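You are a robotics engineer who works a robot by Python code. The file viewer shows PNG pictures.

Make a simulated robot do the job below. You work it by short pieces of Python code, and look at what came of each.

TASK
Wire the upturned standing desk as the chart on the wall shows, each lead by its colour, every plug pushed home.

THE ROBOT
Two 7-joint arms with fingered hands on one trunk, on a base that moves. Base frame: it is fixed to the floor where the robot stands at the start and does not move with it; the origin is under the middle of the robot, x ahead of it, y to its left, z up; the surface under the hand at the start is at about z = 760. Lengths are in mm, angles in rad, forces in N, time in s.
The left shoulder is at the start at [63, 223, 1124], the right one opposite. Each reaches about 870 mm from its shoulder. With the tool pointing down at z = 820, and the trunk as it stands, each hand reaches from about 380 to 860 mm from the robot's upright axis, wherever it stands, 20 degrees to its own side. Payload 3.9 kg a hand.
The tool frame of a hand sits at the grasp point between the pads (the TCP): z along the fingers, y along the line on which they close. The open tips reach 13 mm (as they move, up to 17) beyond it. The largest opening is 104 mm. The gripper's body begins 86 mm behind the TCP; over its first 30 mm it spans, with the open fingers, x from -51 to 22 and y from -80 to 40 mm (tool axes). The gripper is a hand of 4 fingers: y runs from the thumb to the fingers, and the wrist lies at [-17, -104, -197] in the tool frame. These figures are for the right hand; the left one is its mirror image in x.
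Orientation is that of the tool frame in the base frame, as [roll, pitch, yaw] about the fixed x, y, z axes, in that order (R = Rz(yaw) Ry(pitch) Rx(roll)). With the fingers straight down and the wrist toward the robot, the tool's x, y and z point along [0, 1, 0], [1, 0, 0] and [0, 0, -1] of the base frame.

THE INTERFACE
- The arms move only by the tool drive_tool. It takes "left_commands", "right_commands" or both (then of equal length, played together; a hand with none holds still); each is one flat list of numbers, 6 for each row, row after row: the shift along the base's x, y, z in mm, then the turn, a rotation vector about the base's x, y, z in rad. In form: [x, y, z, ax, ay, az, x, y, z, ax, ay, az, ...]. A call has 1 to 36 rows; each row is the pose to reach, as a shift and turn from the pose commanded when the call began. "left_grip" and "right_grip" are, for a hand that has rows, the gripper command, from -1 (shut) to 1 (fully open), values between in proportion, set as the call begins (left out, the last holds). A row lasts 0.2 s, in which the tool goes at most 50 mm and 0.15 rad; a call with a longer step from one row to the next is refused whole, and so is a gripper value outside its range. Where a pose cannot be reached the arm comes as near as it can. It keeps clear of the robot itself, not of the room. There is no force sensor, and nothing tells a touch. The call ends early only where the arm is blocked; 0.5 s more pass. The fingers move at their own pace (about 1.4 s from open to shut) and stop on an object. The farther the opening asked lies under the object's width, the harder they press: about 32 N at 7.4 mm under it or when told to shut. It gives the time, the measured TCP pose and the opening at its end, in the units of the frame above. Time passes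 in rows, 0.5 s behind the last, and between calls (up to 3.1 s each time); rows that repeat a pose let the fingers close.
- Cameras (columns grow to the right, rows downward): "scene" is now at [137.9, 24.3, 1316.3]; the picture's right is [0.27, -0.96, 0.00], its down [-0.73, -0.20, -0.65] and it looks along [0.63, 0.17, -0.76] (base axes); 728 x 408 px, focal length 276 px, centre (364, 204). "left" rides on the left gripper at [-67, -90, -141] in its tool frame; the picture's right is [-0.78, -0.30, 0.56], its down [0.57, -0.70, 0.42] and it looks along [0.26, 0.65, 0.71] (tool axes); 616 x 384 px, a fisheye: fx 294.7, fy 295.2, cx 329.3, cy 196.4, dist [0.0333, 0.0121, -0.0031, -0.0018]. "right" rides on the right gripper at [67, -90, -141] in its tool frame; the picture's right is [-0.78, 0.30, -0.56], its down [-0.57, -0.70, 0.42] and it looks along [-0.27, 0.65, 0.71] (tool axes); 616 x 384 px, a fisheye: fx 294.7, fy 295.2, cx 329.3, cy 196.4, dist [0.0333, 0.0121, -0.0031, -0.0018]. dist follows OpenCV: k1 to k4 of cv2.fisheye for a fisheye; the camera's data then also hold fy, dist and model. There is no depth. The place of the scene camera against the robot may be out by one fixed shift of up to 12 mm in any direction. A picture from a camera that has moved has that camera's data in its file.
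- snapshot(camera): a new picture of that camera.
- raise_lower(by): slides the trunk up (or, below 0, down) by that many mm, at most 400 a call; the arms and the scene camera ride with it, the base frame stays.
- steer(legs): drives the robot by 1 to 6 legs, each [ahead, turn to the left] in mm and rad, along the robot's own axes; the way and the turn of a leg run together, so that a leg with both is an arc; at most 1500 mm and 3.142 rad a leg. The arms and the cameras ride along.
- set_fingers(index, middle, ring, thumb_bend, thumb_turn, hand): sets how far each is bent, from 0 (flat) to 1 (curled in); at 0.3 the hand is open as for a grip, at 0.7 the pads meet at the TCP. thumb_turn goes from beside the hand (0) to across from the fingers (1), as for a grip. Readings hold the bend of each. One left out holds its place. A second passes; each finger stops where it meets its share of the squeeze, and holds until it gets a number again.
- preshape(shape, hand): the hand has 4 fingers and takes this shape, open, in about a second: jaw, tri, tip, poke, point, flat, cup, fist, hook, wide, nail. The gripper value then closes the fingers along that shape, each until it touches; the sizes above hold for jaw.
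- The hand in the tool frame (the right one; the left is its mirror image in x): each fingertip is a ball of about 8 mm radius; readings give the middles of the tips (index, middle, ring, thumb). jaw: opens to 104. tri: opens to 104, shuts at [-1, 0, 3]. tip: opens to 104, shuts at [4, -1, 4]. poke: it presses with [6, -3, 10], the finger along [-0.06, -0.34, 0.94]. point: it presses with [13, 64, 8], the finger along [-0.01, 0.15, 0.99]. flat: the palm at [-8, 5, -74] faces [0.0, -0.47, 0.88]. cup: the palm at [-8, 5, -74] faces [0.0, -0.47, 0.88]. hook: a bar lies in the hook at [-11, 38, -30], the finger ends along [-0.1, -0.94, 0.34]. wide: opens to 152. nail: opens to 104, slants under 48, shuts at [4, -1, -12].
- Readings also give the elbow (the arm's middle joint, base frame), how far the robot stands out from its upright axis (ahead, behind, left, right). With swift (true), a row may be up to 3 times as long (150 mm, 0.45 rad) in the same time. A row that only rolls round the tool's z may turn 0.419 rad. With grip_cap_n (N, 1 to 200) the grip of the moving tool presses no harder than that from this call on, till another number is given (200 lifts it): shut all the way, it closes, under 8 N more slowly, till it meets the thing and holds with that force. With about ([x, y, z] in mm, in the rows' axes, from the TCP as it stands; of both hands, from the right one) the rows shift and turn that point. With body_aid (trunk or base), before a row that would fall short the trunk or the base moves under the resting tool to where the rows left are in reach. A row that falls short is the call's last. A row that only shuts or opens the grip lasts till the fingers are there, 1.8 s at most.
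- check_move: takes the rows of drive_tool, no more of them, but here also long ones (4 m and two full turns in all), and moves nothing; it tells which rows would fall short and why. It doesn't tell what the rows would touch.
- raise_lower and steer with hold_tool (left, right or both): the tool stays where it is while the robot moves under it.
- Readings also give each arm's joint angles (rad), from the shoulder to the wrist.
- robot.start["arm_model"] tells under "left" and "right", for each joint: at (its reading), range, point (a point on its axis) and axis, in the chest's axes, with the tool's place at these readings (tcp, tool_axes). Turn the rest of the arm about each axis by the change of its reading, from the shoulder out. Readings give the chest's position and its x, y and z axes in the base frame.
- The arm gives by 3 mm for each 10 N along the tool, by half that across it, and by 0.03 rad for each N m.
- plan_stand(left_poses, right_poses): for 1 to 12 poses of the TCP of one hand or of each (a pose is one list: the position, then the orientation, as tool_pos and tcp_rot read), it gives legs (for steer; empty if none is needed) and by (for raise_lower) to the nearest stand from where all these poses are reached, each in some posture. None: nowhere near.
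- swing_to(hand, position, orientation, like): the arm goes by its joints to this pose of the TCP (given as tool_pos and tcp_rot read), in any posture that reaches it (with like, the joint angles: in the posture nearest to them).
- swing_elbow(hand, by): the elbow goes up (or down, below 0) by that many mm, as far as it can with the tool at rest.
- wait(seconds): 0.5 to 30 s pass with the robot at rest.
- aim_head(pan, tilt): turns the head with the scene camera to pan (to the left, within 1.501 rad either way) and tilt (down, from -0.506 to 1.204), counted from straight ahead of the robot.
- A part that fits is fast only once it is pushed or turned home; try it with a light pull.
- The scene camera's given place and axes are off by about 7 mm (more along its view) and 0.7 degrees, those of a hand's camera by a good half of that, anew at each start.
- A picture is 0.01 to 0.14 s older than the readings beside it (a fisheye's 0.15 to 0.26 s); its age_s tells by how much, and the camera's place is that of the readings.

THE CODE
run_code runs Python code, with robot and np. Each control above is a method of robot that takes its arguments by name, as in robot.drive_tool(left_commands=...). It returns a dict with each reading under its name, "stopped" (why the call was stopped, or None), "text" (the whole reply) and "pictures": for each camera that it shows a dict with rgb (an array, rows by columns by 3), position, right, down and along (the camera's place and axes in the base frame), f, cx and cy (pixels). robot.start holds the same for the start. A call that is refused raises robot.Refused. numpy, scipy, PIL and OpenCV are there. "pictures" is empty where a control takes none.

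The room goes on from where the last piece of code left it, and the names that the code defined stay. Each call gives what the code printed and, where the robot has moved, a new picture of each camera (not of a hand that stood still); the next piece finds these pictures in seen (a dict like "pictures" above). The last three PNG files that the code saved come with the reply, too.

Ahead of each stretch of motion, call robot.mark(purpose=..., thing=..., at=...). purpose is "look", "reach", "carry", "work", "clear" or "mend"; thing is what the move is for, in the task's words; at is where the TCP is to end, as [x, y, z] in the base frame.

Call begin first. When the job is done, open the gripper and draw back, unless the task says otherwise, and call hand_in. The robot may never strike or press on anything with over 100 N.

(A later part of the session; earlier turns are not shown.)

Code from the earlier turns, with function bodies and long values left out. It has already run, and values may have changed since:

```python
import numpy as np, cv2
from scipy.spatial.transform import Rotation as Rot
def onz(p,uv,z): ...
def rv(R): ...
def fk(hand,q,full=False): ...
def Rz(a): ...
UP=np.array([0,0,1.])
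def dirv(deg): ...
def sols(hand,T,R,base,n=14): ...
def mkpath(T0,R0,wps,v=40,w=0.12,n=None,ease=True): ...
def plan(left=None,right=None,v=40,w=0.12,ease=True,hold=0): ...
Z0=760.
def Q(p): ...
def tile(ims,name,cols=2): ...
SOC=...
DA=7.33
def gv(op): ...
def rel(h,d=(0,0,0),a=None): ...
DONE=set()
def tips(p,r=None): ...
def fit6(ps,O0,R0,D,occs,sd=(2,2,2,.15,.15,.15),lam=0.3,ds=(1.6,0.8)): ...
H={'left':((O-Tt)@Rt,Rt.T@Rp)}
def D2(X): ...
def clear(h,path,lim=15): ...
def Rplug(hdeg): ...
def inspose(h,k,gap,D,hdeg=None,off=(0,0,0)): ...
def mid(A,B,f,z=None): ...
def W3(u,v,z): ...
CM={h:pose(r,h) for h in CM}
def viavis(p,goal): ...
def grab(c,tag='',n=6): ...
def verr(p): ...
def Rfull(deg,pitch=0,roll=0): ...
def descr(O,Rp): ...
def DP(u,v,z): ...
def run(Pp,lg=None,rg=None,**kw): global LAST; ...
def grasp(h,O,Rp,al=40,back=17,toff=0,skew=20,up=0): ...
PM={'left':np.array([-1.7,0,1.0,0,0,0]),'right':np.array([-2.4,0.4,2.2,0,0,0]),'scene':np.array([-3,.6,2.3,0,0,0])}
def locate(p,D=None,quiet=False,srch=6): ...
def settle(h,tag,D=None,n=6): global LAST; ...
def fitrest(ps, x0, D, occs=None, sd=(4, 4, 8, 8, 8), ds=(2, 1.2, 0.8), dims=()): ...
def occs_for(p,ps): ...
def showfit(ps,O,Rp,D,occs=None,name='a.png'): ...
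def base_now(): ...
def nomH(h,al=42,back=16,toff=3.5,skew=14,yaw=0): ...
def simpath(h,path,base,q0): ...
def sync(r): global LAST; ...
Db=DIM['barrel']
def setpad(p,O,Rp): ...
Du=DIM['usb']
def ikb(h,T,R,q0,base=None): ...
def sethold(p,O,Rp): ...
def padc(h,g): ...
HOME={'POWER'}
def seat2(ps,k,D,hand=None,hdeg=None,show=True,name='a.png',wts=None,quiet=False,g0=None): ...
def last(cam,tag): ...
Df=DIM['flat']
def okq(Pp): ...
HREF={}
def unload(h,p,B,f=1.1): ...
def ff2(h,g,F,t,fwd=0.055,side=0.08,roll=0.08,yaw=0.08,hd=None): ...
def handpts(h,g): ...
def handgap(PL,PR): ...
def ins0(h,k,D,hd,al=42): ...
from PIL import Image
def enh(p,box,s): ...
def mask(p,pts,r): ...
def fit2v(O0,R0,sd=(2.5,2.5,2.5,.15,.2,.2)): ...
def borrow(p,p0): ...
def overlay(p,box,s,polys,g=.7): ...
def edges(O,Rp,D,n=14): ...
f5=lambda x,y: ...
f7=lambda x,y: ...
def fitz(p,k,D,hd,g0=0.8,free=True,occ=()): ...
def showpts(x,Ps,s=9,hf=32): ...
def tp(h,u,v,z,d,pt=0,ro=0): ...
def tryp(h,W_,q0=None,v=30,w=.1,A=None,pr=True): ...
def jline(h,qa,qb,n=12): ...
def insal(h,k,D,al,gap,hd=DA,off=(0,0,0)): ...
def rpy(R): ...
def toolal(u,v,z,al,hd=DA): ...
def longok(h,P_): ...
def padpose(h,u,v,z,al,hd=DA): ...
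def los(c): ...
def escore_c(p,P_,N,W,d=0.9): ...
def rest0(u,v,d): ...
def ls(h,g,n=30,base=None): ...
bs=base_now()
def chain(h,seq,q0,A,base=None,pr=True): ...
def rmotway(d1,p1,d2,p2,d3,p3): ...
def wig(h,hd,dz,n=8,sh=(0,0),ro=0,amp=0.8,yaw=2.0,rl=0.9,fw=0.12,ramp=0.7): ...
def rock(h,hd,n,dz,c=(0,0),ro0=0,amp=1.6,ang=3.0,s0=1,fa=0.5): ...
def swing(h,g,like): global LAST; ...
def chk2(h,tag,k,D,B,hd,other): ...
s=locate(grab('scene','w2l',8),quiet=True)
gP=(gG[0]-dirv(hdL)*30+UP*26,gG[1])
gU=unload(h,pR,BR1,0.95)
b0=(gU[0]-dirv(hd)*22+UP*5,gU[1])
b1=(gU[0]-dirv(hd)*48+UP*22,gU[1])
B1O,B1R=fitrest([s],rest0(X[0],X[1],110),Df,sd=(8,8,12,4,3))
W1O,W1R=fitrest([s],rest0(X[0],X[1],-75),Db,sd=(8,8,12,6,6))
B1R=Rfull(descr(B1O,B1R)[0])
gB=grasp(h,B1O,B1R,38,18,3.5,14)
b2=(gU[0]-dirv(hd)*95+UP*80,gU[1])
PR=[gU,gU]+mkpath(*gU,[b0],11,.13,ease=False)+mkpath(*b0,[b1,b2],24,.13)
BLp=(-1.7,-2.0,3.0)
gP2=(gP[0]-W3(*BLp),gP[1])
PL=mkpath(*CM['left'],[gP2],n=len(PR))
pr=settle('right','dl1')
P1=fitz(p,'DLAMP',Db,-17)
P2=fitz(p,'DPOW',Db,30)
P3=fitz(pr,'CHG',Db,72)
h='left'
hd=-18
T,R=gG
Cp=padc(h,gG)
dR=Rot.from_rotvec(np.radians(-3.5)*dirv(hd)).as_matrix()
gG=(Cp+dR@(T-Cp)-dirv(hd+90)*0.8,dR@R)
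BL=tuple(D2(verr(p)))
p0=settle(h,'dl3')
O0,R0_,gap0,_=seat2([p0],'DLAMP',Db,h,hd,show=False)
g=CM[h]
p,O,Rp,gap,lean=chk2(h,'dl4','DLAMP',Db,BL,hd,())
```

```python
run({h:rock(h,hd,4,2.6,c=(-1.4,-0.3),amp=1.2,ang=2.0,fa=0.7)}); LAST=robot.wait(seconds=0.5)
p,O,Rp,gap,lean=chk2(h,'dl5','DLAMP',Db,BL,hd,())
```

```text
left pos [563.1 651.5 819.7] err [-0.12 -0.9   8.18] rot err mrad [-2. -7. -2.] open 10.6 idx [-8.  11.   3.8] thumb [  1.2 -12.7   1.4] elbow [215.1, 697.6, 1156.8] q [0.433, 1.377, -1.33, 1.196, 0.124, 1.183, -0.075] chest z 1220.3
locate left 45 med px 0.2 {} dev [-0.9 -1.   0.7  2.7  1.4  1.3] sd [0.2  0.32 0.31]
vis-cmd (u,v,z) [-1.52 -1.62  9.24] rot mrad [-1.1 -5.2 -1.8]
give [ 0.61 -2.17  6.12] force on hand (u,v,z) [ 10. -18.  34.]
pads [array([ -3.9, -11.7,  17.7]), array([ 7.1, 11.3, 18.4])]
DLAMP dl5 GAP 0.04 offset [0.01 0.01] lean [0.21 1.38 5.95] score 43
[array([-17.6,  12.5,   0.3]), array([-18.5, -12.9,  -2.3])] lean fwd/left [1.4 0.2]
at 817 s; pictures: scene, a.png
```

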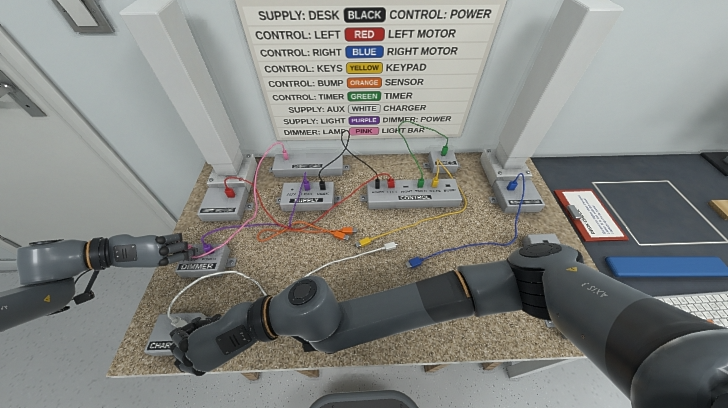

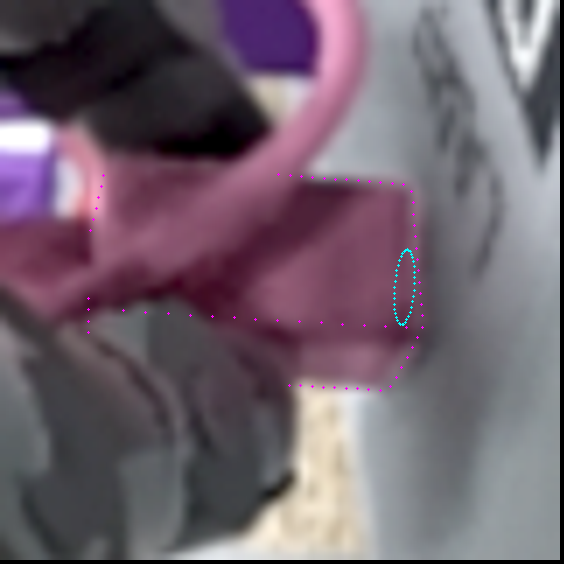

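```python
gU=unload(h,p,BL,0.95); robot.mark(purpose='clear',thing='let go of the pink plug in DIMMER LAMP',at=[float(x) for x in gP2[0]])
run(plan(left=[gU],v=6,ease=False)); run({h:[gU,gU]+mkpath(*gU,[(gU[0]-dirv(hd)*8+UP*10,gU[1]),gP2],11,.06)},lg=gv(25))
p=settle('left','dl6'); P1=fitz(p,'DLAMP',Db,-17); P2=fitz(p,'DPOW',Db,30)
Image.fromarray(showpts(p,[P1,P2],7,55)).save('a.png')
```

```text
left pos [563.7 651.9 819.6] err [-0.35  1.47  2.26] rot err mrad [ 2. -3. -2.] open 10.7 idx [-8.  11.   3.8] thumb [ -0.2 -13.2   1.3] elbow [213.4, 700.0, 1157.1] q [0.435, 1.388, -1.328, 1.211, 0.12, 1.171, -0.068] chest z 1221.0
left pos [531.2 661.5 846.9] err [-0.47 -0.02  0.13] rot err mrad [ 2. -2. -4.] open 27.7 idx [-9.  20.2  3.8] thumb [  1.  -22.6   3.5] elbow [184.4, 707.9, 1204.1] q [0.358, 1.58, -1.285, 1.422, 0.112, 1.089, -0.154] chest z 1219.8
locate left 69 med px 0.19 0 dev [ 0.3 -0.3  2.   0.9  0.2  0.8] sd [0.21 0.27 0.34]
vis-cmd (u,v,z) [-0.71 -1.16  2.16] rot mrad [ 3.1 -2.5 -1.7]
dl6 DLAMP gap 0.76 side 0.17 lean -0.1 yaw -19.2
dl6 DPOW gap 0.18 side 0.18 lean -0.1 yaw 27.5
at 820 s; pictures: scene, left, a.png
```

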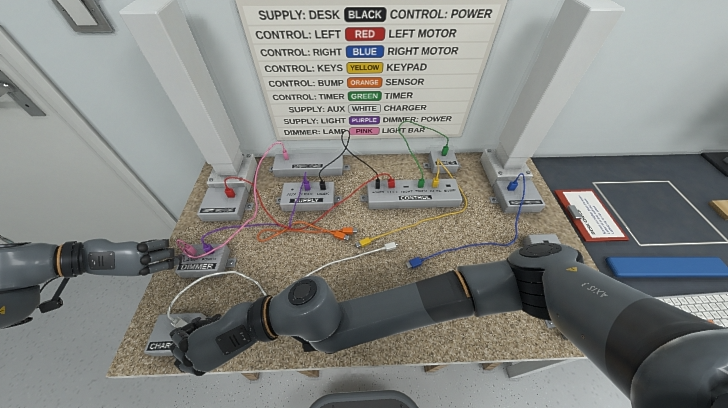

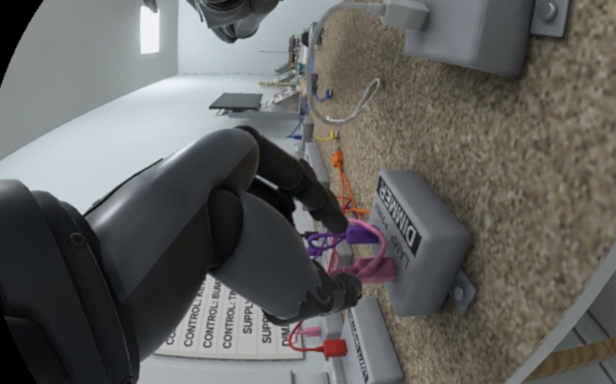

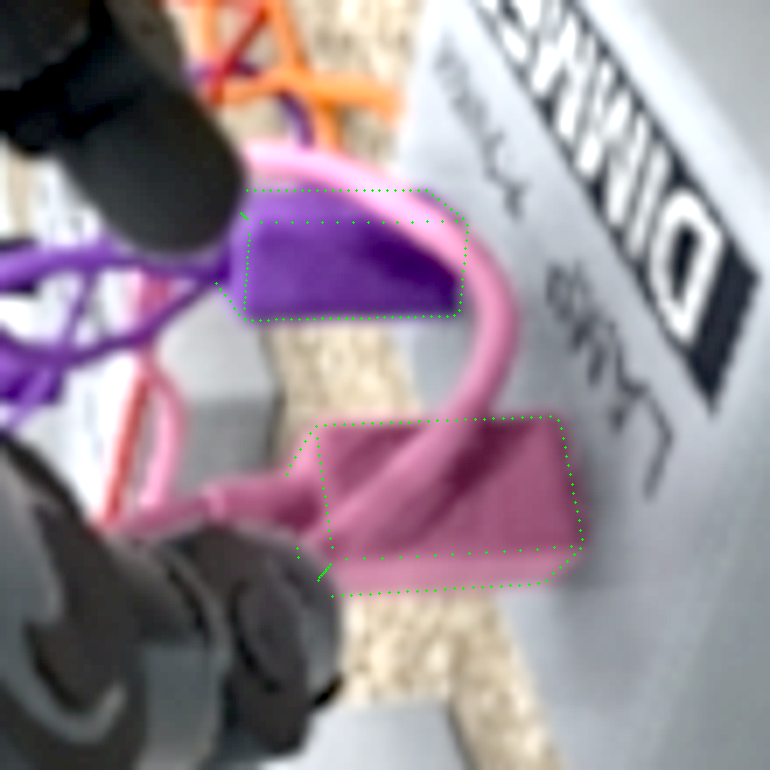

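```python
a1=last('left','pn21'); a2=last('right','pn21')
tile([enh(a1,(505,75,615,225),7),enh(a2,(210,255,360,345),7)],'a.png',2)
```

```text
at 820 s; pictures: none, as the robot has not moved
```

```python
Image.fromarray(enh(a1,(505,75,615,225),8)).save('a.png'); Image.fromarray(enh(a2,(210,255,370,355),10)).save('b.png')
```

```text
at 820 s; pictures: a.png, b.png
```

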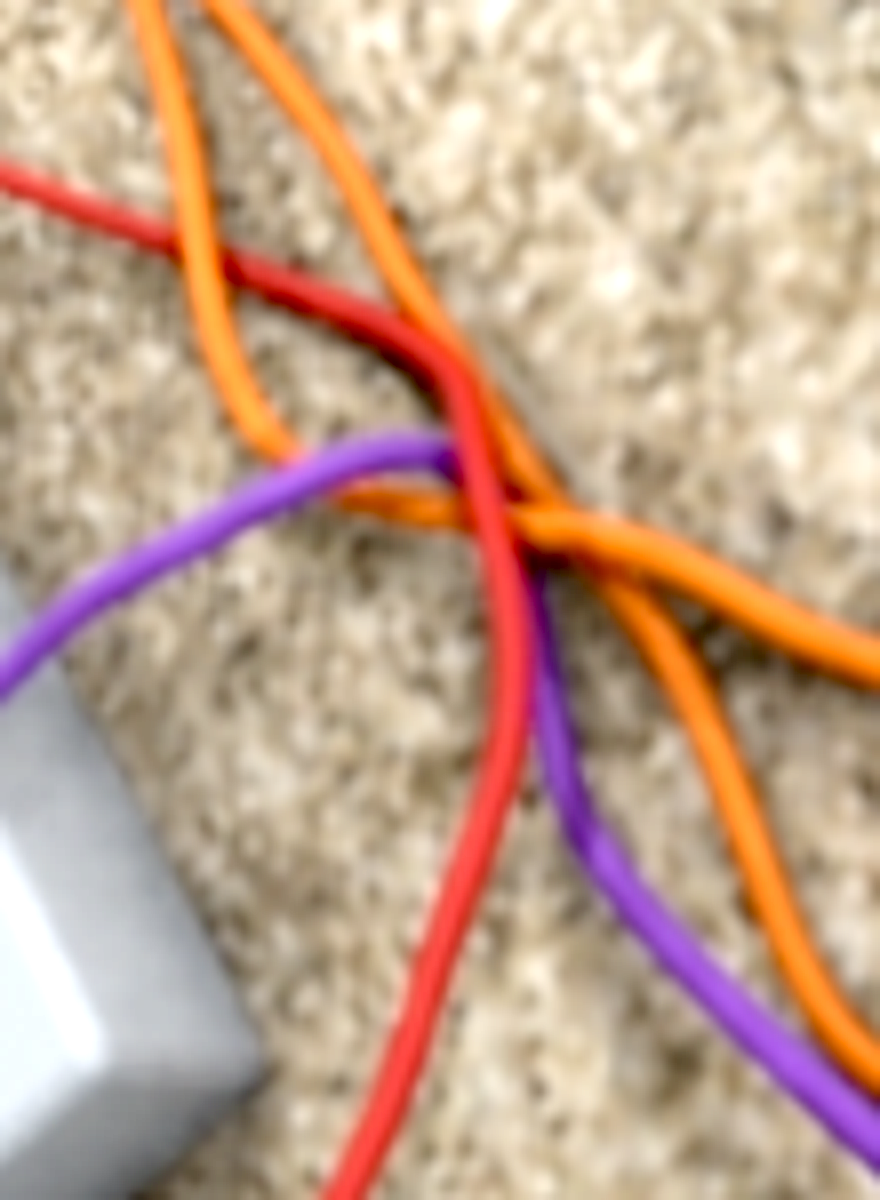

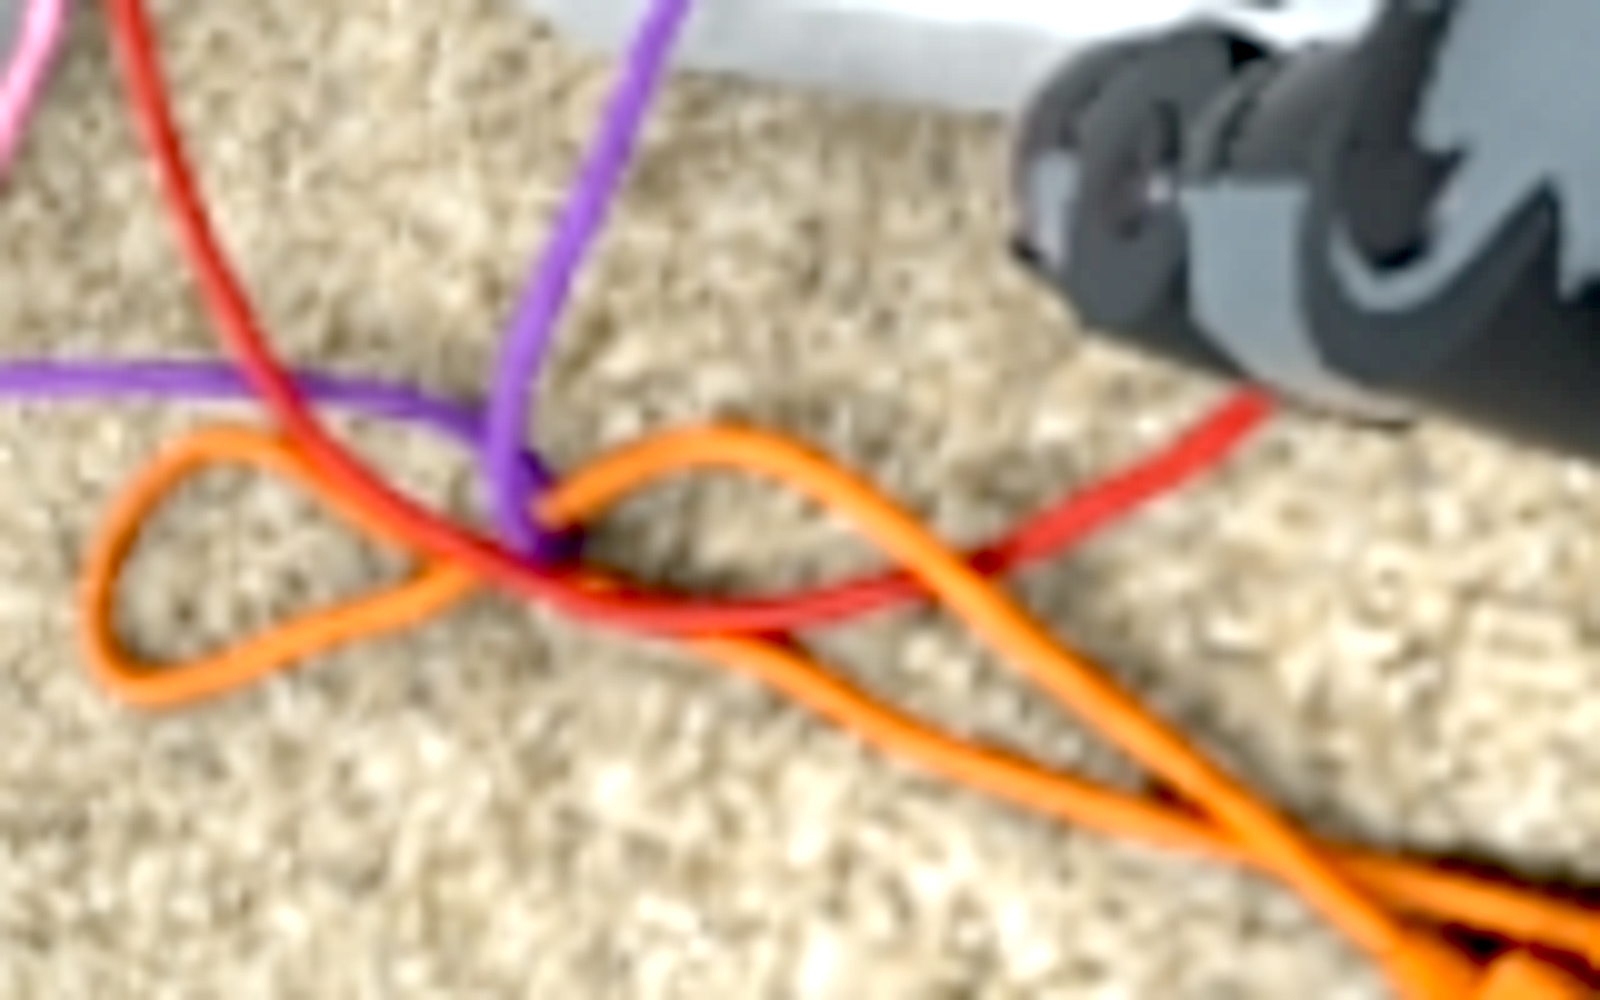

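```python
X=D2(onz(Q(s),np.array([351,230.5]),Z0+6)); OFO,OFR=fitrest([s],rest0(710,181,-90),Du,sd=(6,6,10,4,4)); ONO,ONR=fitrest([s],rest0(690,205,-110),Du,sd=(6,6,10,8,8)); YLO,YLR=fitrest([s],rest0(667,163,112),Du,sd=(6,6,10,4,4))
TASK={'B1':('right',gB),'RIGHT':('right',ins0('right','RIGHT',Df,DA,38)),'OF':('left',grasp('left',OFO,Rfull(-83),39,18,3,14)),'pull':('left',grasp('left',DP(480,-200,800),Rfull(-110),39,18,3,14)),
 'BUMPL':('left',ins0('left','BUMP',Du,DA,39)),'TIMERL':('left',ins0('left','TIMER',Du,DA,42)),'YL':('right',grasp('right',YLO,Rfull(119),39,18,3,14)),'KEYPAD':('right',ins0('right','KEYPAD',Du,DA,39)),'SENS':('right',ins0('right','SENS',Du,DA,39)),
 'BUMPR':('right',ins0('right','BUMP',Du,DA,39)),'W1':('left',grasp('left',W1O,Rfull(-70),39,18,3,14)),'AUX':('left',ins0('left','AUX',Db,20,39))}
def best(h,g,base,n=8):
    S_=sols(h,*g,base,n); return max([min(x[2],x[0][3]-0.1) for x in S_]+[-1])
print(' '*26,' '.join('%6s'%k[:6] for k in TASK))
for base in [bs,(134,188,-5,1218),(134,188,-15,1218),(134,188,-15,1150),(134,188,-25,1150),(134,188,-10,1120)]:
    print('%-26s'%str(tuple(int(b) for b in base)),' '.join('%6.2f'%best(h_,g_,base) for h_,g_ in TASK.values()))
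```

```text
O [679.54 272.37 768.96] desk [708.73 183.45 768.96] dir -72.2 pitch(nose down) -0.2 roll 4.7
score 65.0 {}
O [657.1  290.54 769.08] desk [688.8  204.33 769.08] dir -99.8 pitch(nose down) 0.8 roll 6.9
score 68.0 {}
O [639.99 246.13 768.84] desk [666.17 162.47 768.84] dir 116.2 pitch(nose down) -0.4 roll -2.5
score 65.8 {}
                               B1  RIGHT     OF   pull  BUMPL TIMERL     YL KEYPAD   SENS  BUMPR     W1    AUX
(134, 187, 7, 1218)          0.59   1.02   0.81   0.20  -1.00  -1.00   0.73   0.28   0.90   1.08   0.75   1.13
(134, 188, -5, 1218)         0.66   1.04   0.67   0.05   0.08  -1.00   0.20   0.64   1.15   0.83   0.69   0.93
(134, 188, -15, 1218)        0.74   0.56   0.58   0.68   0.75  -1.00   0.66   0.89   1.12   0.79   0.14   0.94
(134, 188, -15, 1150)        0.58   0.89   0.36   0.14   0.18  -1.00   0.26   0.76   1.14   0.83   0.05   0.79
(134, 188, -25, 1150)        0.74   0.59   0.46   0.52   1.01   0.76   0.47   0.79   1.12   0.64   0.32   0.67
(134, 188, -10, 1120)        0.47   0.78   0.36   0.54   0.83  -1.00   0.76   0.61   1.10   1.09   0.40   0.69
at 820 s; pictures: none, as the robot has not moved
```

```python
print(robot.start['text'][:1500])
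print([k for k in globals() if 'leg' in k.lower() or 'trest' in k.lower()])
a1=last('right','w2d'); a2=last('right','w2f')
Image.fromarray(enh(a1,(100,250,560,384),4)).save('a.png'); Image.fromarray(enh(s,(180,355,560,408),5)).save('b.png')
```

```text
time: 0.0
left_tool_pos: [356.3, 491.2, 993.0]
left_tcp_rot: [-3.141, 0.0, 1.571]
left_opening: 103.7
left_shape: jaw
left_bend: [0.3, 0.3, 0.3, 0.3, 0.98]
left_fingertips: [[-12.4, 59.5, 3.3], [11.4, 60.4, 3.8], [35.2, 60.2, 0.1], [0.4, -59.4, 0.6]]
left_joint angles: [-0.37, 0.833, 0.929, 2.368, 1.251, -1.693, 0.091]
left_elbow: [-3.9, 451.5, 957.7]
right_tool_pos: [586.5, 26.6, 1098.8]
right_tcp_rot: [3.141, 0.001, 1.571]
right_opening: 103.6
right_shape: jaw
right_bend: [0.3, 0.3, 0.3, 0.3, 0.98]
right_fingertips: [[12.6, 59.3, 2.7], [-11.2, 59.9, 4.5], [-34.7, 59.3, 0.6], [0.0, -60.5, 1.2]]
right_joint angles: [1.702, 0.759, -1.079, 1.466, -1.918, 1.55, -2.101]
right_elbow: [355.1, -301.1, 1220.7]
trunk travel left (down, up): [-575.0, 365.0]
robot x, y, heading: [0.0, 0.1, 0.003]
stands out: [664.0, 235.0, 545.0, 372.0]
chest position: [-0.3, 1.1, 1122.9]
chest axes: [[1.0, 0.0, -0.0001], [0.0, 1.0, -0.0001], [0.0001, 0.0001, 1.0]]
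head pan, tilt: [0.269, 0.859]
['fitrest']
at 820 s; pictures: a.png, b.png
```

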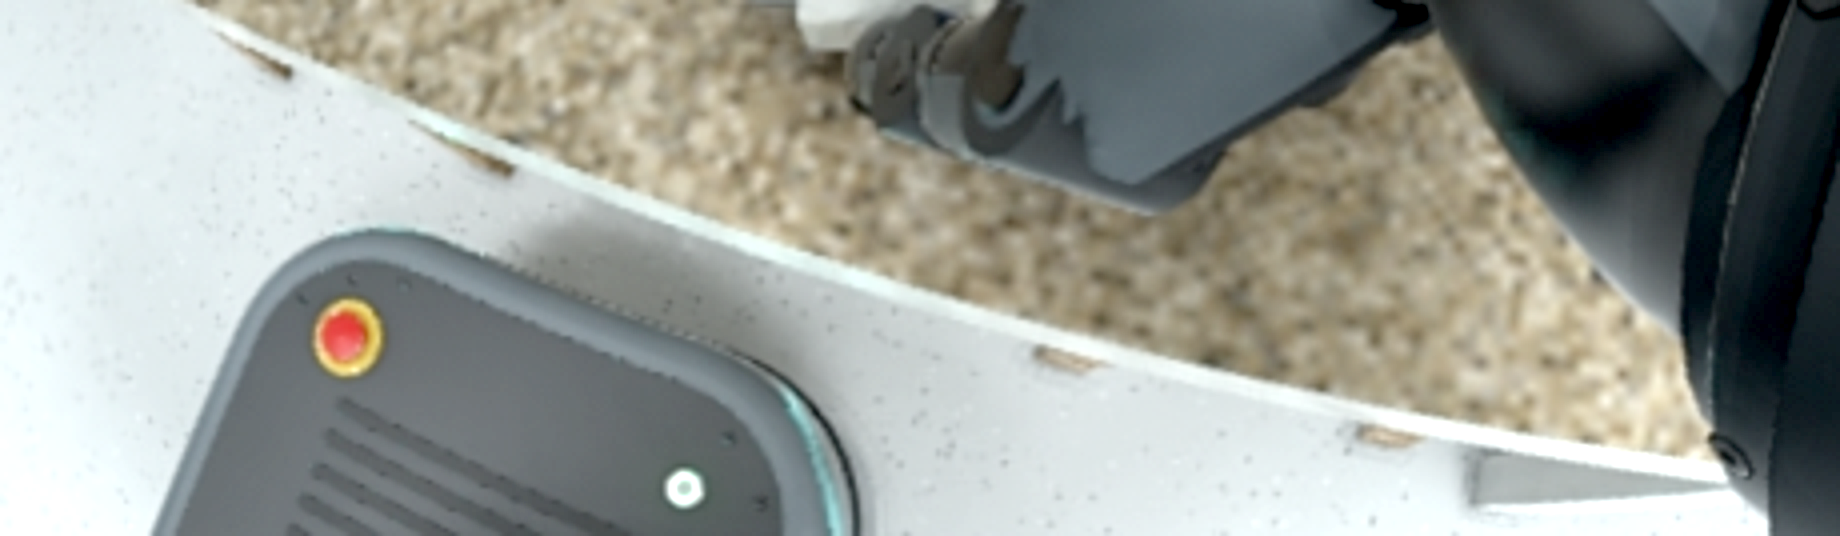

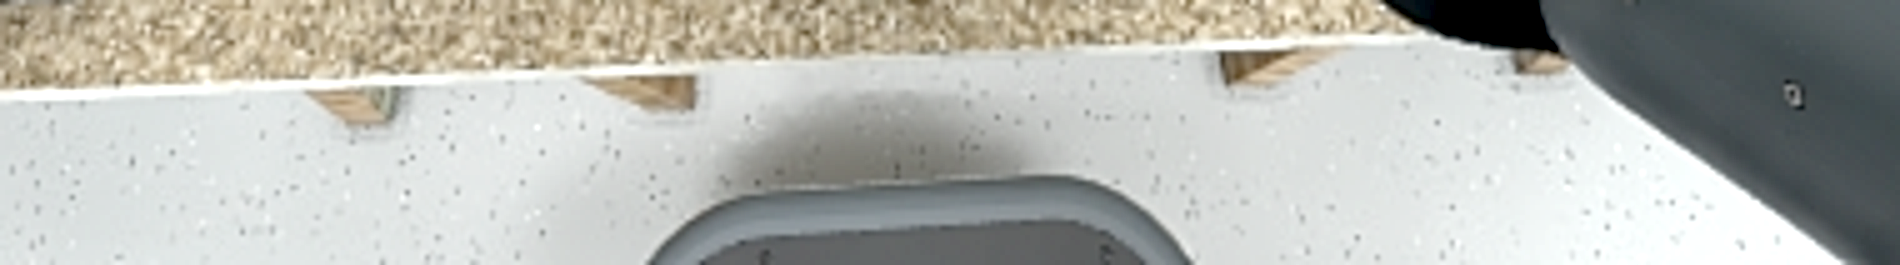

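```python
C=D2(np.array([bs[0],bs[1],0.])); print('base centre',C)
for uv in [(317,376.5),(428,371),(256,380),(487,369)]: X=D2(onz(Q(s),np.array(uv,float),0.)); print('foot',X.round(),round(np.linalg.norm(X[:2]-C[:2])))
for z in (200,280):
    print(z,[ (D2(onz(Q(s),np.array(uv,float),z))-C).round()[:2].tolist() for uv in [(356,391),(322,398),(408,396)]])
```

```text
base centre [157.06 169.14   0.  ]
foot [462. 360.   0.] 360
foot [ 464. -125.    0.] 425
foot [459. 621.   0.] 544
foot [ 461. -387.    0.] 634
200 [[230.0, 19.0], [214.0, 141.0], [208.0, -167.0]]
280 [[224.0, 18.0], [209.0, 132.0], [203.0, -156.0]]
at 820 s; pictures: none, as the robot has not moved
```

```python
def top(h,g,base,n=12):
    S_=sorted(sols(h,*g,base,n),key=lambda x:-min(x[2],x[0][3]-0.1)); return S_[0][0].round(2) if S_ else None
TASK['TIMERL']=('left',(lambda g:(g[0]-UP*14,g[1]))(ins0('left','TIMER',Du,DA,42)))
for base in [(134,188,-22,1150),(134,188,-25,1180),(134,188,-25,1150),(134,188,-28,1170),(155,178,-22,1180),(165,172,-20,1180)]:
    print(base)
    for k in ('TIMERL','BUMPL','RIGHT','W1','KEYPAD','AUX'): print('   ',k,top(*TASK[k],base))
```

```text
(134, 188, -22, 1150)
    TIMERL [ 0.9   0.26 -0.67  0.68  0.12 -0.28 -0.21]
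    BUMPL [ 0.62  0.54 -0.92  1.44 -0.26 -0.65  0.31]
    RIGHT [ 1.12  0.25 -1.46  0.91 -0.16  0.29  0.4 ]
    W1 [-0.51 -0.35 -0.31  2.15 -0.5  -0.94  1.15]
    KEYPAD [-0.11  0.85 -0.07  1.6  -1.09  1.17  0.64]
    AUX [ 0.85  1.86 -1.77  1.8  -1.37 -0.56  2.19]
(134, 188, -25, 1180)
    TIMERL [ 0.82  0.22 -0.46  0.66  0.06 -0.25 -0.35]
    BUMPL [ 0.81  0.76 -1.3   1.42 -0.36 -0.65  0.83]
    RIGHT [ 1.44  0.1  -2.03  0.95  1.29  0.37 -0.48]
    W1 [-0.48  0.1  -0.39  2.11 -0.47 -0.95  1.64]
    KEYPAD [ 0.26  1.33 -0.91  1.65 -0.29  0.8   0.14]
    AUX [ 0.14  1.82 -1.12  1.74 -1.36 -0.61  2.19]
(134, 188, -25, 1150)
    TIMERL [ 0.85  0.39 -0.76  0.8   0.08 -0.3  -0.03]
    BUMPL [ 0.44  0.41 -0.65  1.49 -0.27 -0.65  0.01]
    RIGHT [ 0.9   0.02 -0.79  1.06  1.34 -0.57 -1.69]
    W1 [-0.53 -0.27 -0.3   2.19 -0.48 -0.95  1.24]
    KEYPAD [ 0.07  1.19 -0.52  1.64 -0.64  0.91  0.42]
    AUX [ 0.43  1.92 -1.4   1.82 -1.36 -0.6   2.22]
(134, 188, -28, 1170)
    TIMERL [ 0.8   0.47 -0.82  0.8  -0.05 -0.26  0.18]
    BUMPL [ 0.95  0.91 -1.51  1.51 -0.34 -0.71  1.03]
    RIGHT [ 1.34  0.04 -1.89  0.8   0.8   0.35 -0.15]
    W1 [-0.55 -0.05 -0.31  2.17 -0.47 -0.93  1.48]
    KEYPAD [ 0.36  1.29 -0.96  1.63 -0.34  0.81  0.2 ]
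    AUX [ 0.52  1.91 -1.59  1.79 -1.36 -0.69  2.24]
(155, 178, -22, 1180)
    TIMERL [ 0.79  0.26 -0.63  0.76 -0.02 -0.27 -0.14]
    BUMPL [ 0.43  0.38 -0.73  1.45 -0.37 -0.6   0.11]
    RIGHT [ 1.2   0.31 -1.63  1.19  1.01  0.1  -0.63]
    W1 [ 0.2   1.16 -1.22  2.21 -0.31 -1.18  2.8 ]
    KEYPAD [ 0.05  1.43 -0.79  1.76 -0.21  0.76  0.04]
    AUX [-0.17  1.77 -0.76  1.76 -1.41 -0.55  2.15]
(165, 172, -20, 1180)
    TIMERL [ 0.89  0.39 -1.06  0.76 -0.23 -0.22  0.5 ]
    BUMPL [ 0.24 -0.23 -0.21  1.47 -0.27 -0.55 -0.83]
    RIGHT [ 1.06  0.36 -1.51  1.2   0.4   0.08 -0.18]
    W1 [-0.16  0.87 -0.85  2.19 -0.4  -1.11  2.41]
    KEYPAD [-0.14  1.44 -0.62  1.81 -0.23  0.76  0.04]
    AUX [ 0.26  1.8  -1.23  1.79 -1.4  -0.59  2.16]
at 820 s; pictures: none, as the robot has not moved
```

```python
gl=(CM['left'][0]-dirv(hd)*45+UP*105,CM['left'][1]); gr=rel('right',UP*55)
Pp=plan(left=[(CM['left'][0]-dirv(hd)*25+UP*35,CM['left'][1]),gl],right=[gr],v=30); assert okq(Pp) is True
C0=np.array([bs[0],bs[1],0.])
for h_,g_ in (('left',gl),('right',gr)):
    sw=[(C0+Rz(np.radians(-a_))@(g_[0]-C0)+dirv(-8)*15*a_/32,Rz(np.radians(-a_))@g_[1]) for a_ in range(0,33,4)]; sw.append((sw[-1][0]-UP*45,sw[-1][1])); clear(h_,sw,70); print(D2(sw[-1][0]),max(D2(x)[0]+r for x,r in zip(*handpts(h_,sw[-1]))))
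robot.mark(purpose='reach',thing='loose blue plug: turn the robot toward the right half of the desk',at=[float(x) for x in gB[0]])
run(Pp); r=robot.steer(legs=[[15,-0.55]]); sync(r); print(r['text'][-300:] if r['stopped'] else ''); r=robot.raise_lower(by=-45); sync(r); bs=base_now(); print(bs)
```

```text
clear left [(27.8, ('wrist', 'colL'), 8)]
[754.92 317.57 906.77] 851.5917982624267
clear right []
[547.96 260.6  909.02] 562.957285762336
left pos [489.5 676.5 952.7] err [0.63 1.08 0.93] rot err mrad [ 2. -2. -4.] open 27.7 idx [-9.  20.2  3.8] thumb [  1.  -22.6   3.5] elbow [149.8, 692.9, 1308.6] q [0.284, 1.953, -1.23, 1.7, 0.222, 1.175, -0.161] chest z 1219.8
right pos [365.2 499.7 955.1] err [ 0.31 -0.49  1.08] rot err mrad [ 3. -1. -1.] open 32.8 idx [ 9.2 24.3  4.2] thumb [ -0.1 -26.2   3.2] elbow [488.2, -36.9, 1067.0] q [0.956, 0.407, -1.637, 1.92, -0.403, -0.108, 0.328] chest z 1219.8
None base [145.8, 183.8, -0.416] chest [148.4, 184.8, 1221.9] L [706.3 412.9 952.7] R [509.8 329.2 953.2]

None base [145.8, 183.8, -0.417] chest [147.5, 186.6, 1176.1] L [707.5 412.3 908.1] R [510.  329.6 908.8]
(147.5, 186.6, np.float64(-23.892340056955327), 1176.1)
at 825 s; pictures: scene, right, left
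```

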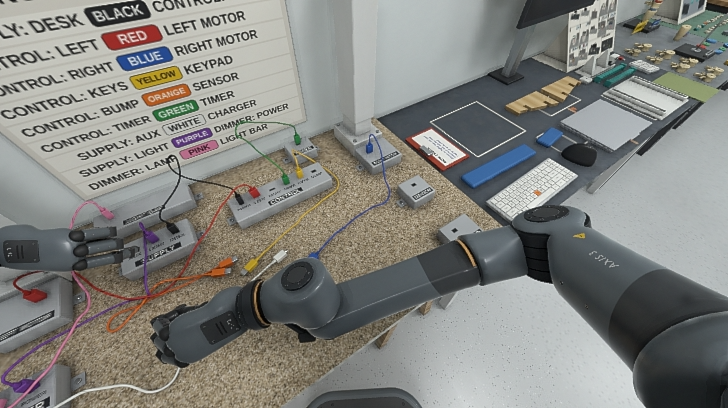

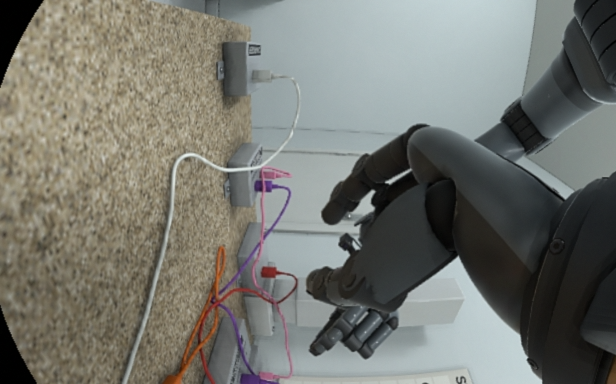

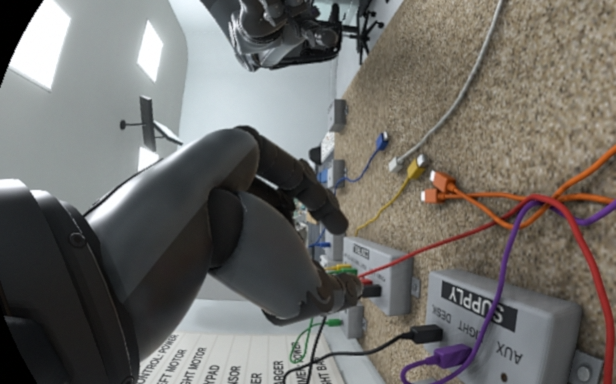

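```python
def reloc(c,tag):
    x=grab(c,tag,8); x['loose']=10; locate(x,srch=12); return x
p=reloc('left','t1'); verr(p); pr=reloc('right','t1'); verr(pr); s=reloc('scene','t1'); print(PM)
```

```text
locate left 175 med px 0.2 0 dev [-1.3 -0.9  1.5  2.6  0.3  1.7] sd [0.11 0.07 0.14]
vis-cmd (u,v,z) [-2.11 -0.37  2.34] rot mrad [1.3 0.2 3.6]
locate right 168 med px 0.13 0 dev [ 0.3 -3.1 -2.8  1.2 -0.7  0. ] sd [0.1  0.07 0.12]
vis-cmd (u,v,z) [-2.13 -2.31  0.57] rot mrad [ 0.9 -1.3  1.1]
locate scene 216 med px 0.07 0 dev [-1.   3.  -0.   2.   0.   1.2] sd [0.62 0.47 0.43]
{'left': array([-1.7,  0. ,  1. ,  0. ,  0. ,  0. ]), 'right': array([-2.4,  0.4,  2.2,  0. ,  0. ,  0. ]), 'scene': array([-3. ,  0.6,  2.3,  0. ,  0. ,  0. ])}
at 825 s; pictures: none, as the robot has not moved
```

```python
h='right'; hd=DA; H[h]=nomH(h,39,18,3.8); gB=grasp(h,B1O,B1R,39,18,3.8,14); hB=(gB[0]+UP*24,gB[1])
def uniq(h,g,n=40,m=0.25):
    S2=[]
    for x in sorted(sols(h,*g,bs,n),key=lambda x:-x[2]):
        if x[2]>m and all(np.abs(x[0]-y).max()>0.5 for y in S2): S2.append(x[0])
    return S2
def carR(vv): return [tp(h,603,35,802,120,3),tp(h,660,25,860,*vv[:2]),tp(h,745,20,875,*vv[2:4]),tp(h,805,22,850,187,vv[4]),inspose(h,'RIGHT',9,Df,hd)]
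VV=[(152,12,183,48,85),(150,30,180,70,90),(165,10,187,45,85),(135,35,165,75,90)]; res=[]
for q0 in uniq(h,gB):
    for i,vv in enumerate(VV):
        q,fail,mm,worst=simpath(h,mkpath(*gB,carR(vv),50,.16),bs,q0); res.append((round(min(mm,.5)-len(fail)+min(abs(q[5]),.4),2),i,q0.round(2),q.round(2)))
res.sort(key=lambda r:-r[0])
for r in res[:10]: print(r)
qA=np.array(LAST['right_joint angles']); print(qA)
```

```text
(0.9, 0, array([ 0.47,  0.45, -0.91,  1.75,  1.  , -0.93,  0.54]), array([ 0.91,  0.14, -0.95,  1.15,  1.39, -0.46, -1.58]))
(0.9, 2, array([ 0.47,  0.45, -0.91,  1.75,  1.  , -0.93,  0.54]), array([ 0.9 ,  0.13, -0.94,  1.15,  1.38, -0.48, -1.58]))
(np.float64(0.83), 1, array([ 0.47,  0.45, -0.91,  1.75,  1.  , -0.93,  0.54]), array([ 1.03,  0.22, -1.15,  1.16,  1.58, -0.33, -1.54]))
(np.float64(0.81), 1, array([ 1.28,  0.66, -1.96,  1.54, -0.27,  0.13,  2.56]), array([ 0.98,  0.13, -1.16,  0.78, -0.77,  0.42,  0.69]))
(np.float64(0.8), 3, array([ 1.24,  0.69, -1.83,  1.77,  1.07, -0.18,  1.2 ]), array([ 1.1 ,  0.21, -1.46,  0.88, -0.21,  0.3 ,  0.42]))
(np.float64(0.79), 0, array([ 1.28,  0.66, -1.96,  1.54, -0.27,  0.13,  2.56]), array([ 1.02,  0.16, -1.27,  0.81, -0.59,  0.38,  0.62]))
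(np.float64(0.78), 2, array([ 1.28,  0.66, -1.96,  1.54, -0.27,  0.13,  2.56]), array([ 1.02,  0.17, -1.3 ,  0.81, -0.55,  0.37,  0.6 ]))
(np.float64(0.75), 3, array([ 1.34,  0.67, -2.  ,  1.7 ,  0.57, -0.01,  1.77]), array([ 1.  ,  0.15, -1.24,  0.79, -0.66,  0.39,  0.64]))
(np.float64(0.68), 3, array([ 0.47,  0.45, -0.91,  1.75,  1.  , -0.93,  0.54]), array([ 1.31,  0.26, -1.75,  1.12,  0.95,  0.18, -0.42]))
(np.float64(0.63), 0, array([ 1.61,  0.53, -2.07,  1.71,  2.48,  0.03,  0.16]), array([ 1.44,  0.24, -1.9 ,  1.16,  1.4 ,  0.25, -0.68]))
[ 0.95  0.41 -1.64  1.92 -0.4  -0.11  0.32]
at 825 s; pictures: none, as the robot has not moved
```

```python
def elbow(h,q): B=Rz(np.radians(bs[2])); return D2(B@fk(h,np.array(q),True)[2][3]+[bs[0],bs[1],bs[3]]).round()
hov2=(hB[0]-W3(-3,1,2),hB[1])
for seed,qe in (([0.47,0.45,-0.91,1.75,1.,-0.93,0.54],[0.91,0.14,-0.95,1.15,1.39,-0.46,-1.58]),([1.24,0.69,-1.83,1.77,1.07,-0.18,1.2],[1.1,0.21,-1.46,0.88,-0.21,0.3,0.42]),([0.8,0.6,-1.3,1.78,1.0,-0.6,0.85],None)):
    qT,o=ikb(h,*hov2,np.array(seed)); J=jline(h,qA,qT,12); print(o,qT.round(2),'elbow',elbow(h,qT),elbow(h,qe) if qe else '')
    print('  ',[D2(g[0]).round().astype(int).tolist() for g in J[::2]],[round(min(x[2]-r for x,r in zip(*handpts('right',g_)))) for g_ in J],handgap([CM['left']]*len(J),J))
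    for vv in VV: q,fail,mm,worst=simpath(h,mkpath(*hov2,[gB]+carR(vv),50,.16),bs,qT); print('     ',fail,round(mm,2),round(worst),q.round(2),elbow(h,q))
```

```text
True [ 0.49  0.46 -0.89  1.79  1.   -0.96  0.57] elbow [ 205. -226.  950.] [ 339. -171. 1011.]
   [[548, 261, 908], [609, 216, 910], [650, 162, 894], [667, 110, 868], [663, 66, 837], [643, 35, 810], [612, 16, 795]] [876, 885, 894, 889, 879, 867, 853, 837, 822, 808, 795, 786, 780] 118
      [] 0.54 107 [ 0.91  0.14 -0.95  1.15  1.4  -0.46 -1.58] [ 339. -170. 1010.]
      [] 0.62 107 [ 1.03  0.22 -1.16  1.16  1.58 -0.33 -1.54] [ 350. -190. 1040.]
      [] 0.52 107 [ 0.9   0.13 -0.94  1.15  1.38 -0.48 -1.58] [ 338. -168. 1008.]
      [] 0.66 107 [ 1.31  0.26 -1.75  1.12  0.95  0.18 -0.42] [ 378. -198. 1102.]
True [ 1.3   0.72 -1.83  1.82  1.11 -0.19  1.21] elbow [ 300. -300. 1139.] [ 358. -187. 1050.]
   [[548, 261, 908], [562, 225, 871], [574, 186, 841], [584, 144, 818], [593, 102, 803], [602, 59, 796], [612, 16, 795]] [876, 874, 856, 840, 826, 814, 803, 795, 788, 784, 781, 779, 780] 148
      [3] 0.1 109 [ 1.16  0.23 -1.58  0.95  0.11  0.24  0.21] [ 363. -192. 1063.]
      [] 0.11 109 [ 1.21  0.25 -1.65  1.02  0.41  0.21 -0.  ] [ 368. -196. 1076.]
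      [3] 0.1 109 [ 1.14  0.23 -1.55  0.94  0.03  0.26  0.27] [ 362. -191. 1059.]
      [] 0.61 110 [ 1.09  0.21 -1.46  0.88 -0.21  0.3   0.42] [ 358. -185. 1048.]
True [ 0.83  0.68 -1.28  1.82  1.16 -0.62  0.8 ] elbow [ 241. -289. 1033.] 
   [[548, 261, 908], [592, 214, 890], [621, 164, 867], [636, 116, 842], [637, 74, 820], [628, 41, 803], [612, 16, 795]] [876, 880, 875, 864, 852, 840, 827, 816, 805, 796, 788, 783, 780] 139
      [] 0.63 109 [ 1.05  0.22 -1.18  1.16  1.62 -0.31 -1.55] [ 352. -192. 1045.]
      [] 0.66 109 [ 1.37  0.26 -1.82  1.15  1.22  0.2  -0.6 ] [ 385. -195. 1120.]
      [] 0.61 109 [ 1.04  0.22 -1.17  1.16  1.6  -0.32 -1.55] [ 351. -191. 1042.]
      [] 0.65 110 [ 1.2   0.25 -1.65  1.01  0.38  0.21  0.02] [ 367. -196. 1075.]
at 825 s; pictures: none, as the robot has not moved
```

```python
qT,o=ikb(h,*hov2,np.array([0.49,0.46,-0.89,1.79,1.,-0.96,0.57]))
robot.mark(purpose='reach',thing='loose plug of the blue lead',at=[float(x) for x in gB[0]])
swing(h,hov2,qT); LAST=robot.wait(seconds=0.5)
p=settle(h,'b1a'); oc=occs_for(p,[p]); pl=locate(grab('left','b1a',8),quiet=True); O,Rp=fitrest([p],[B1O[0],B1O[1],116,0,0],Df,oc,sd=(4,4,8,2,1.5)); showfit([p],O,Rp,Df,oc)
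```

```text
right pos [605.5  93.9 793.9] err [ 0.63 -0.17 -0.69] rot err mrad [ 2. -2.  3.] open 32.8 idx [ 9.2 24.3  4.2] thumb [ -0.1 -26.2   3.2] elbow [233.3, -198.9, 950.8] q [0.496, 0.468, -0.892, 1.796, 1.009, -0.958, 0.574] chest z 1174.7
None
locate right 336 med px 0.15 2 dev [-0.1 -0.7  0.6  0.9 -0.5  0.1] sd [0.06 0.05 0.06]
vis-cmd (u,v,z) [-3.55  0.61  2.16] rot mrad [ 2.4 -1.7  3.9]
O [591.84 115.86 768.72] desk [601.79  39.4  768.72] dir 116.1 pitch(nose down) -0.7 roll -0.5
score 56.8 {}
at 828 s; pictures: scene, right, a.png
```

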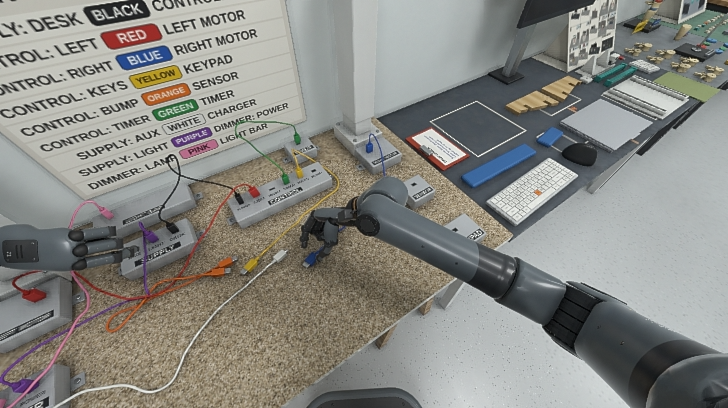

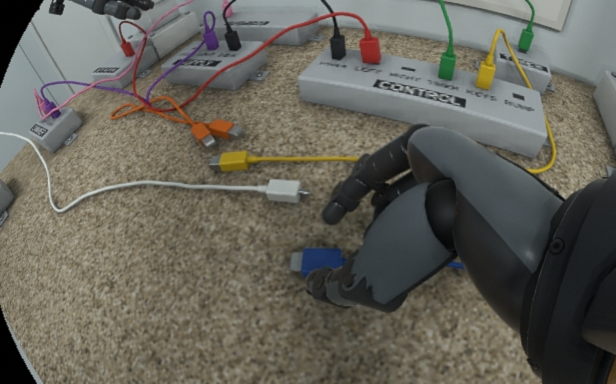

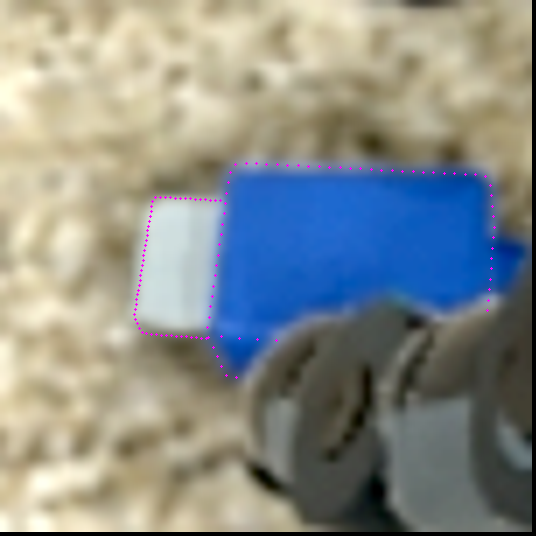

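```python
for al in (32,36,40):
    H[h]=nomH(h,al,18.5,4); print(al,end=' '); clear(h,[inspose(h,'RIGHT',-8.5,Df,DA)],12)
```

```text
32 clear right [(-0.1, ('idxDIP', 'plug LEFT'), 0), (10.5, ('thIP', 'plug CTIMER'), 0), (11.4, ('thIP', 'CONTROL'), 0)]
36 clear right [(-0.6, ('idxDIP', 'plug LEFT'), 0), (10.3, ('thIP', 'plug CTIMER'), 0)]
40 clear right [(-1.2, ('idxDIP', 'plug LEFT'), 0), (9.9, ('thIP', 'plug CTIMER'), 0)]
at 828 s; pictures: none, as the robot has not moved
```

```python
goal=grasp(h,O,Rfull(116,0,-4),36,19.5,2.4,14); g=viavis(p,goal); print(D2(g[0]-CM[h][0]))
g0=(g[0]+Rp[:,1]*1.0,g[1]); run(plan(right=[(g0[0]+UP*8,g[1]),g0],v=6,w=0.03),rg=gv(30)); run({h:[g]},rg=-1,grip_cap_n=9); run({h:[g]},rg=-1,grip_cap_n=18)
H[h]=((O-goal[0])@goal[1],goal[1].T@Rp)
p=settle(h,'b1b',Df); pl=locate(grab('left','b1b',8),quiet=True); ps=[p]; oc=occs_for(p,ps)
O2,R2,sc=fit6(ps,O,Rp,Df,oc,sd=(2,2,.6,.05,.04,.15)); descr(O2,R2); showfit(ps,O2,R2,Df,oc); sethold(p,O2,R2); setpad(p,O2,R2); HREF[h]=H[h]
```

```text
[  1.1   -0.98 -25.09]
right pos [605.   91.6 772.4] err [-0.19 -1.2   2.9 ] rot err mrad [-1.  4.  3.] open 31.7 idx [ 8.  22.2  5. ] thumb [  0.3 -25.3   2.9] elbow [220.3, -195.8, 942.6] q [0.449, 0.464, -0.92, 1.777, 0.929, -0.864, 0.525] chest z 1174.8
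right pos [604.8  93.7 771. ] err [-1.29  0.46  1.49] rot err mrad [-1.  8.  3.] open 13.8 idx [ 8.3 10.9  3.9] thumb [  0.9 -18.9   2.1] elbow [220.3, -195.8, 942.6] q [0.45, 0.464, -0.92, 1.777, 0.932, -0.866, 0.527] chest z 1175.2
right pos [604.7  94.  771.2] err [-1.39  0.76  1.69] rot err mrad [-1.  8.  3.] open 12.5 idx [ 8.3 10.9  3.9] thumb [ -0.1 -18.7   3. ] elbow [220.3, -195.8, 942.6] q [0.45, 0.464, -0.92, 1.778, 0.93, -0.866, 0.529] chest z 1175.2
locate right 288 med px 0.17 {'RIGHT': [-0.1, -0.0], 'BUMP': [0.1, -0.0]} dev [-1.3 -0.4 -0.2  0.  -1.  -0.4] sd [0.05 0.04 0.06]
vis-cmd (u,v,z) [-4.75  1.27  4.8 ] rot mrad [1.9 8.  3.6]
O [588.97 114.65 768.6 ] desk [598.79  38.57 768.6 ] dir 119.0 pitch(nose down) -1.8 roll -1.8
PAD [[-18.1  -13.85   6.96]
 [-17.34  16.89   5.44]]
at 832 s; pictures: scene, right, a.png
```

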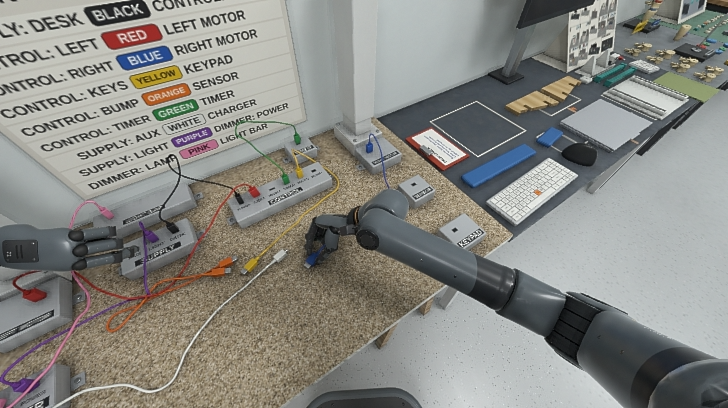

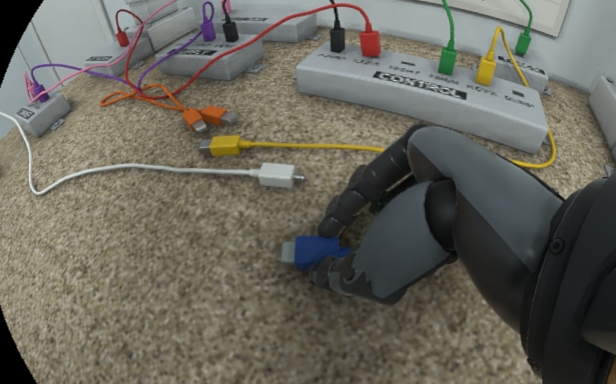

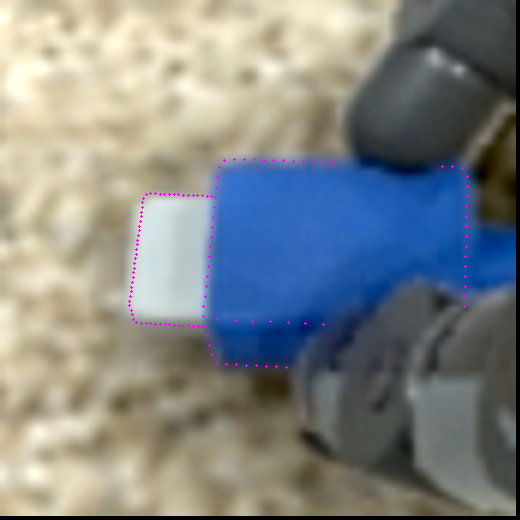

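```python
robot.mark(purpose='mend',thing='pinch the blue plug with both pads on its sides',at=[float(x) for x in CM[h][0]])
O=np.r_[O2[:2],768.5]; Rp=Rfull(118.5,0,0)
goal=grasp(h,O,Rfull(118.5,0,1.0),39,19.5,3.2,14); g=viavis(p,goal); g=(g[0]+UP*2.2,g[1]); print(D2(g[0]-CM[h][0]),np.degrees(rv(g[1]@CM[h][1].T)))
run({h:[mid(CM[h],g,.4),mid(CM[h],g,.8),g]},rg=gv(26)); run({h:[g]},rg=-1,grip_cap_n=9); run({h:[g]},rg=-1,grip_cap_n=18)
p=settle(h,'b1c',Df); ps=[p]; oc=occs_for(p,ps)
O2,R2,sc=fit6(ps,O,Rp,Df,oc,sd=(2,2,.5,.05,.03,.15)); descr(O2,R2); showfit(ps,O2,R2,Df,oc); sethold(p,O2,R2); setpad(p,O2,R2); HREF[h]=H[h]
```

```text
[-0.53 -1.06 -0.13] [0.48 5.28 2.6 ]
right pos [604.5  93.7 770.5] err [-1.2   1.58  1.13] rot err mrad [ 5. -2.  2.] open 32.2 idx [ 9.7 20.2  2.7] thumb [  0.6 -24.7   1.6] elbow [235.2, -197.4, 950.2] q [0.511, 0.45, -0.915, 1.714, 1.061, -0.935, 0.483] chest z 1174.6
right pos [605.3  90.9 770.8] err [-0.4  -1.22  1.43] rot err mrad [1. 1. 3.] open 11.5 idx [ 8.  15.9  5.3] thumb [  0.  -16.8   3.8] elbow [235.2, -197.4, 950.2] q [0.513, 0.45, -0.913, 1.714, 1.065, -0.939, 0.483] chest z 1174.7
right pos [604.8  93.4 770.7] err [-0.9   1.28  1.33] rot err mrad [2. 2. 1.] open 12.8 idx [ 8.6 13.2  3.8] thumb [ -0.9 -15.2   3.3] elbow [235.2, -197.4, 950.2] q [0.513, 0.45, -0.915, 1.716, 1.063, -0.939, 0.487] chest z 1173.9
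locate right 315 med px 0.16 {'RIGHT': [-0.2, 0.0], 'BUMP': [0.1, -0.0]} dev [-1.2 -1.3  1.4  1.3  1.1  0.8] sd [0.05 0.04 0.06]
vis-cmd (u,v,z) [-4.46  1.21  4.15] rot mrad [3.8 1.9 3. ]
O [592.22 113.76 768.53] desk [601.89  37.27 768.53] dir 117.2 pitch(nose down) -1.0 roll -1.7
PAD [[-16.22 -13.34   5.34]
 [-18.46  16.53   4.84]]
at 835 s; pictures: scene, right, a.png
```

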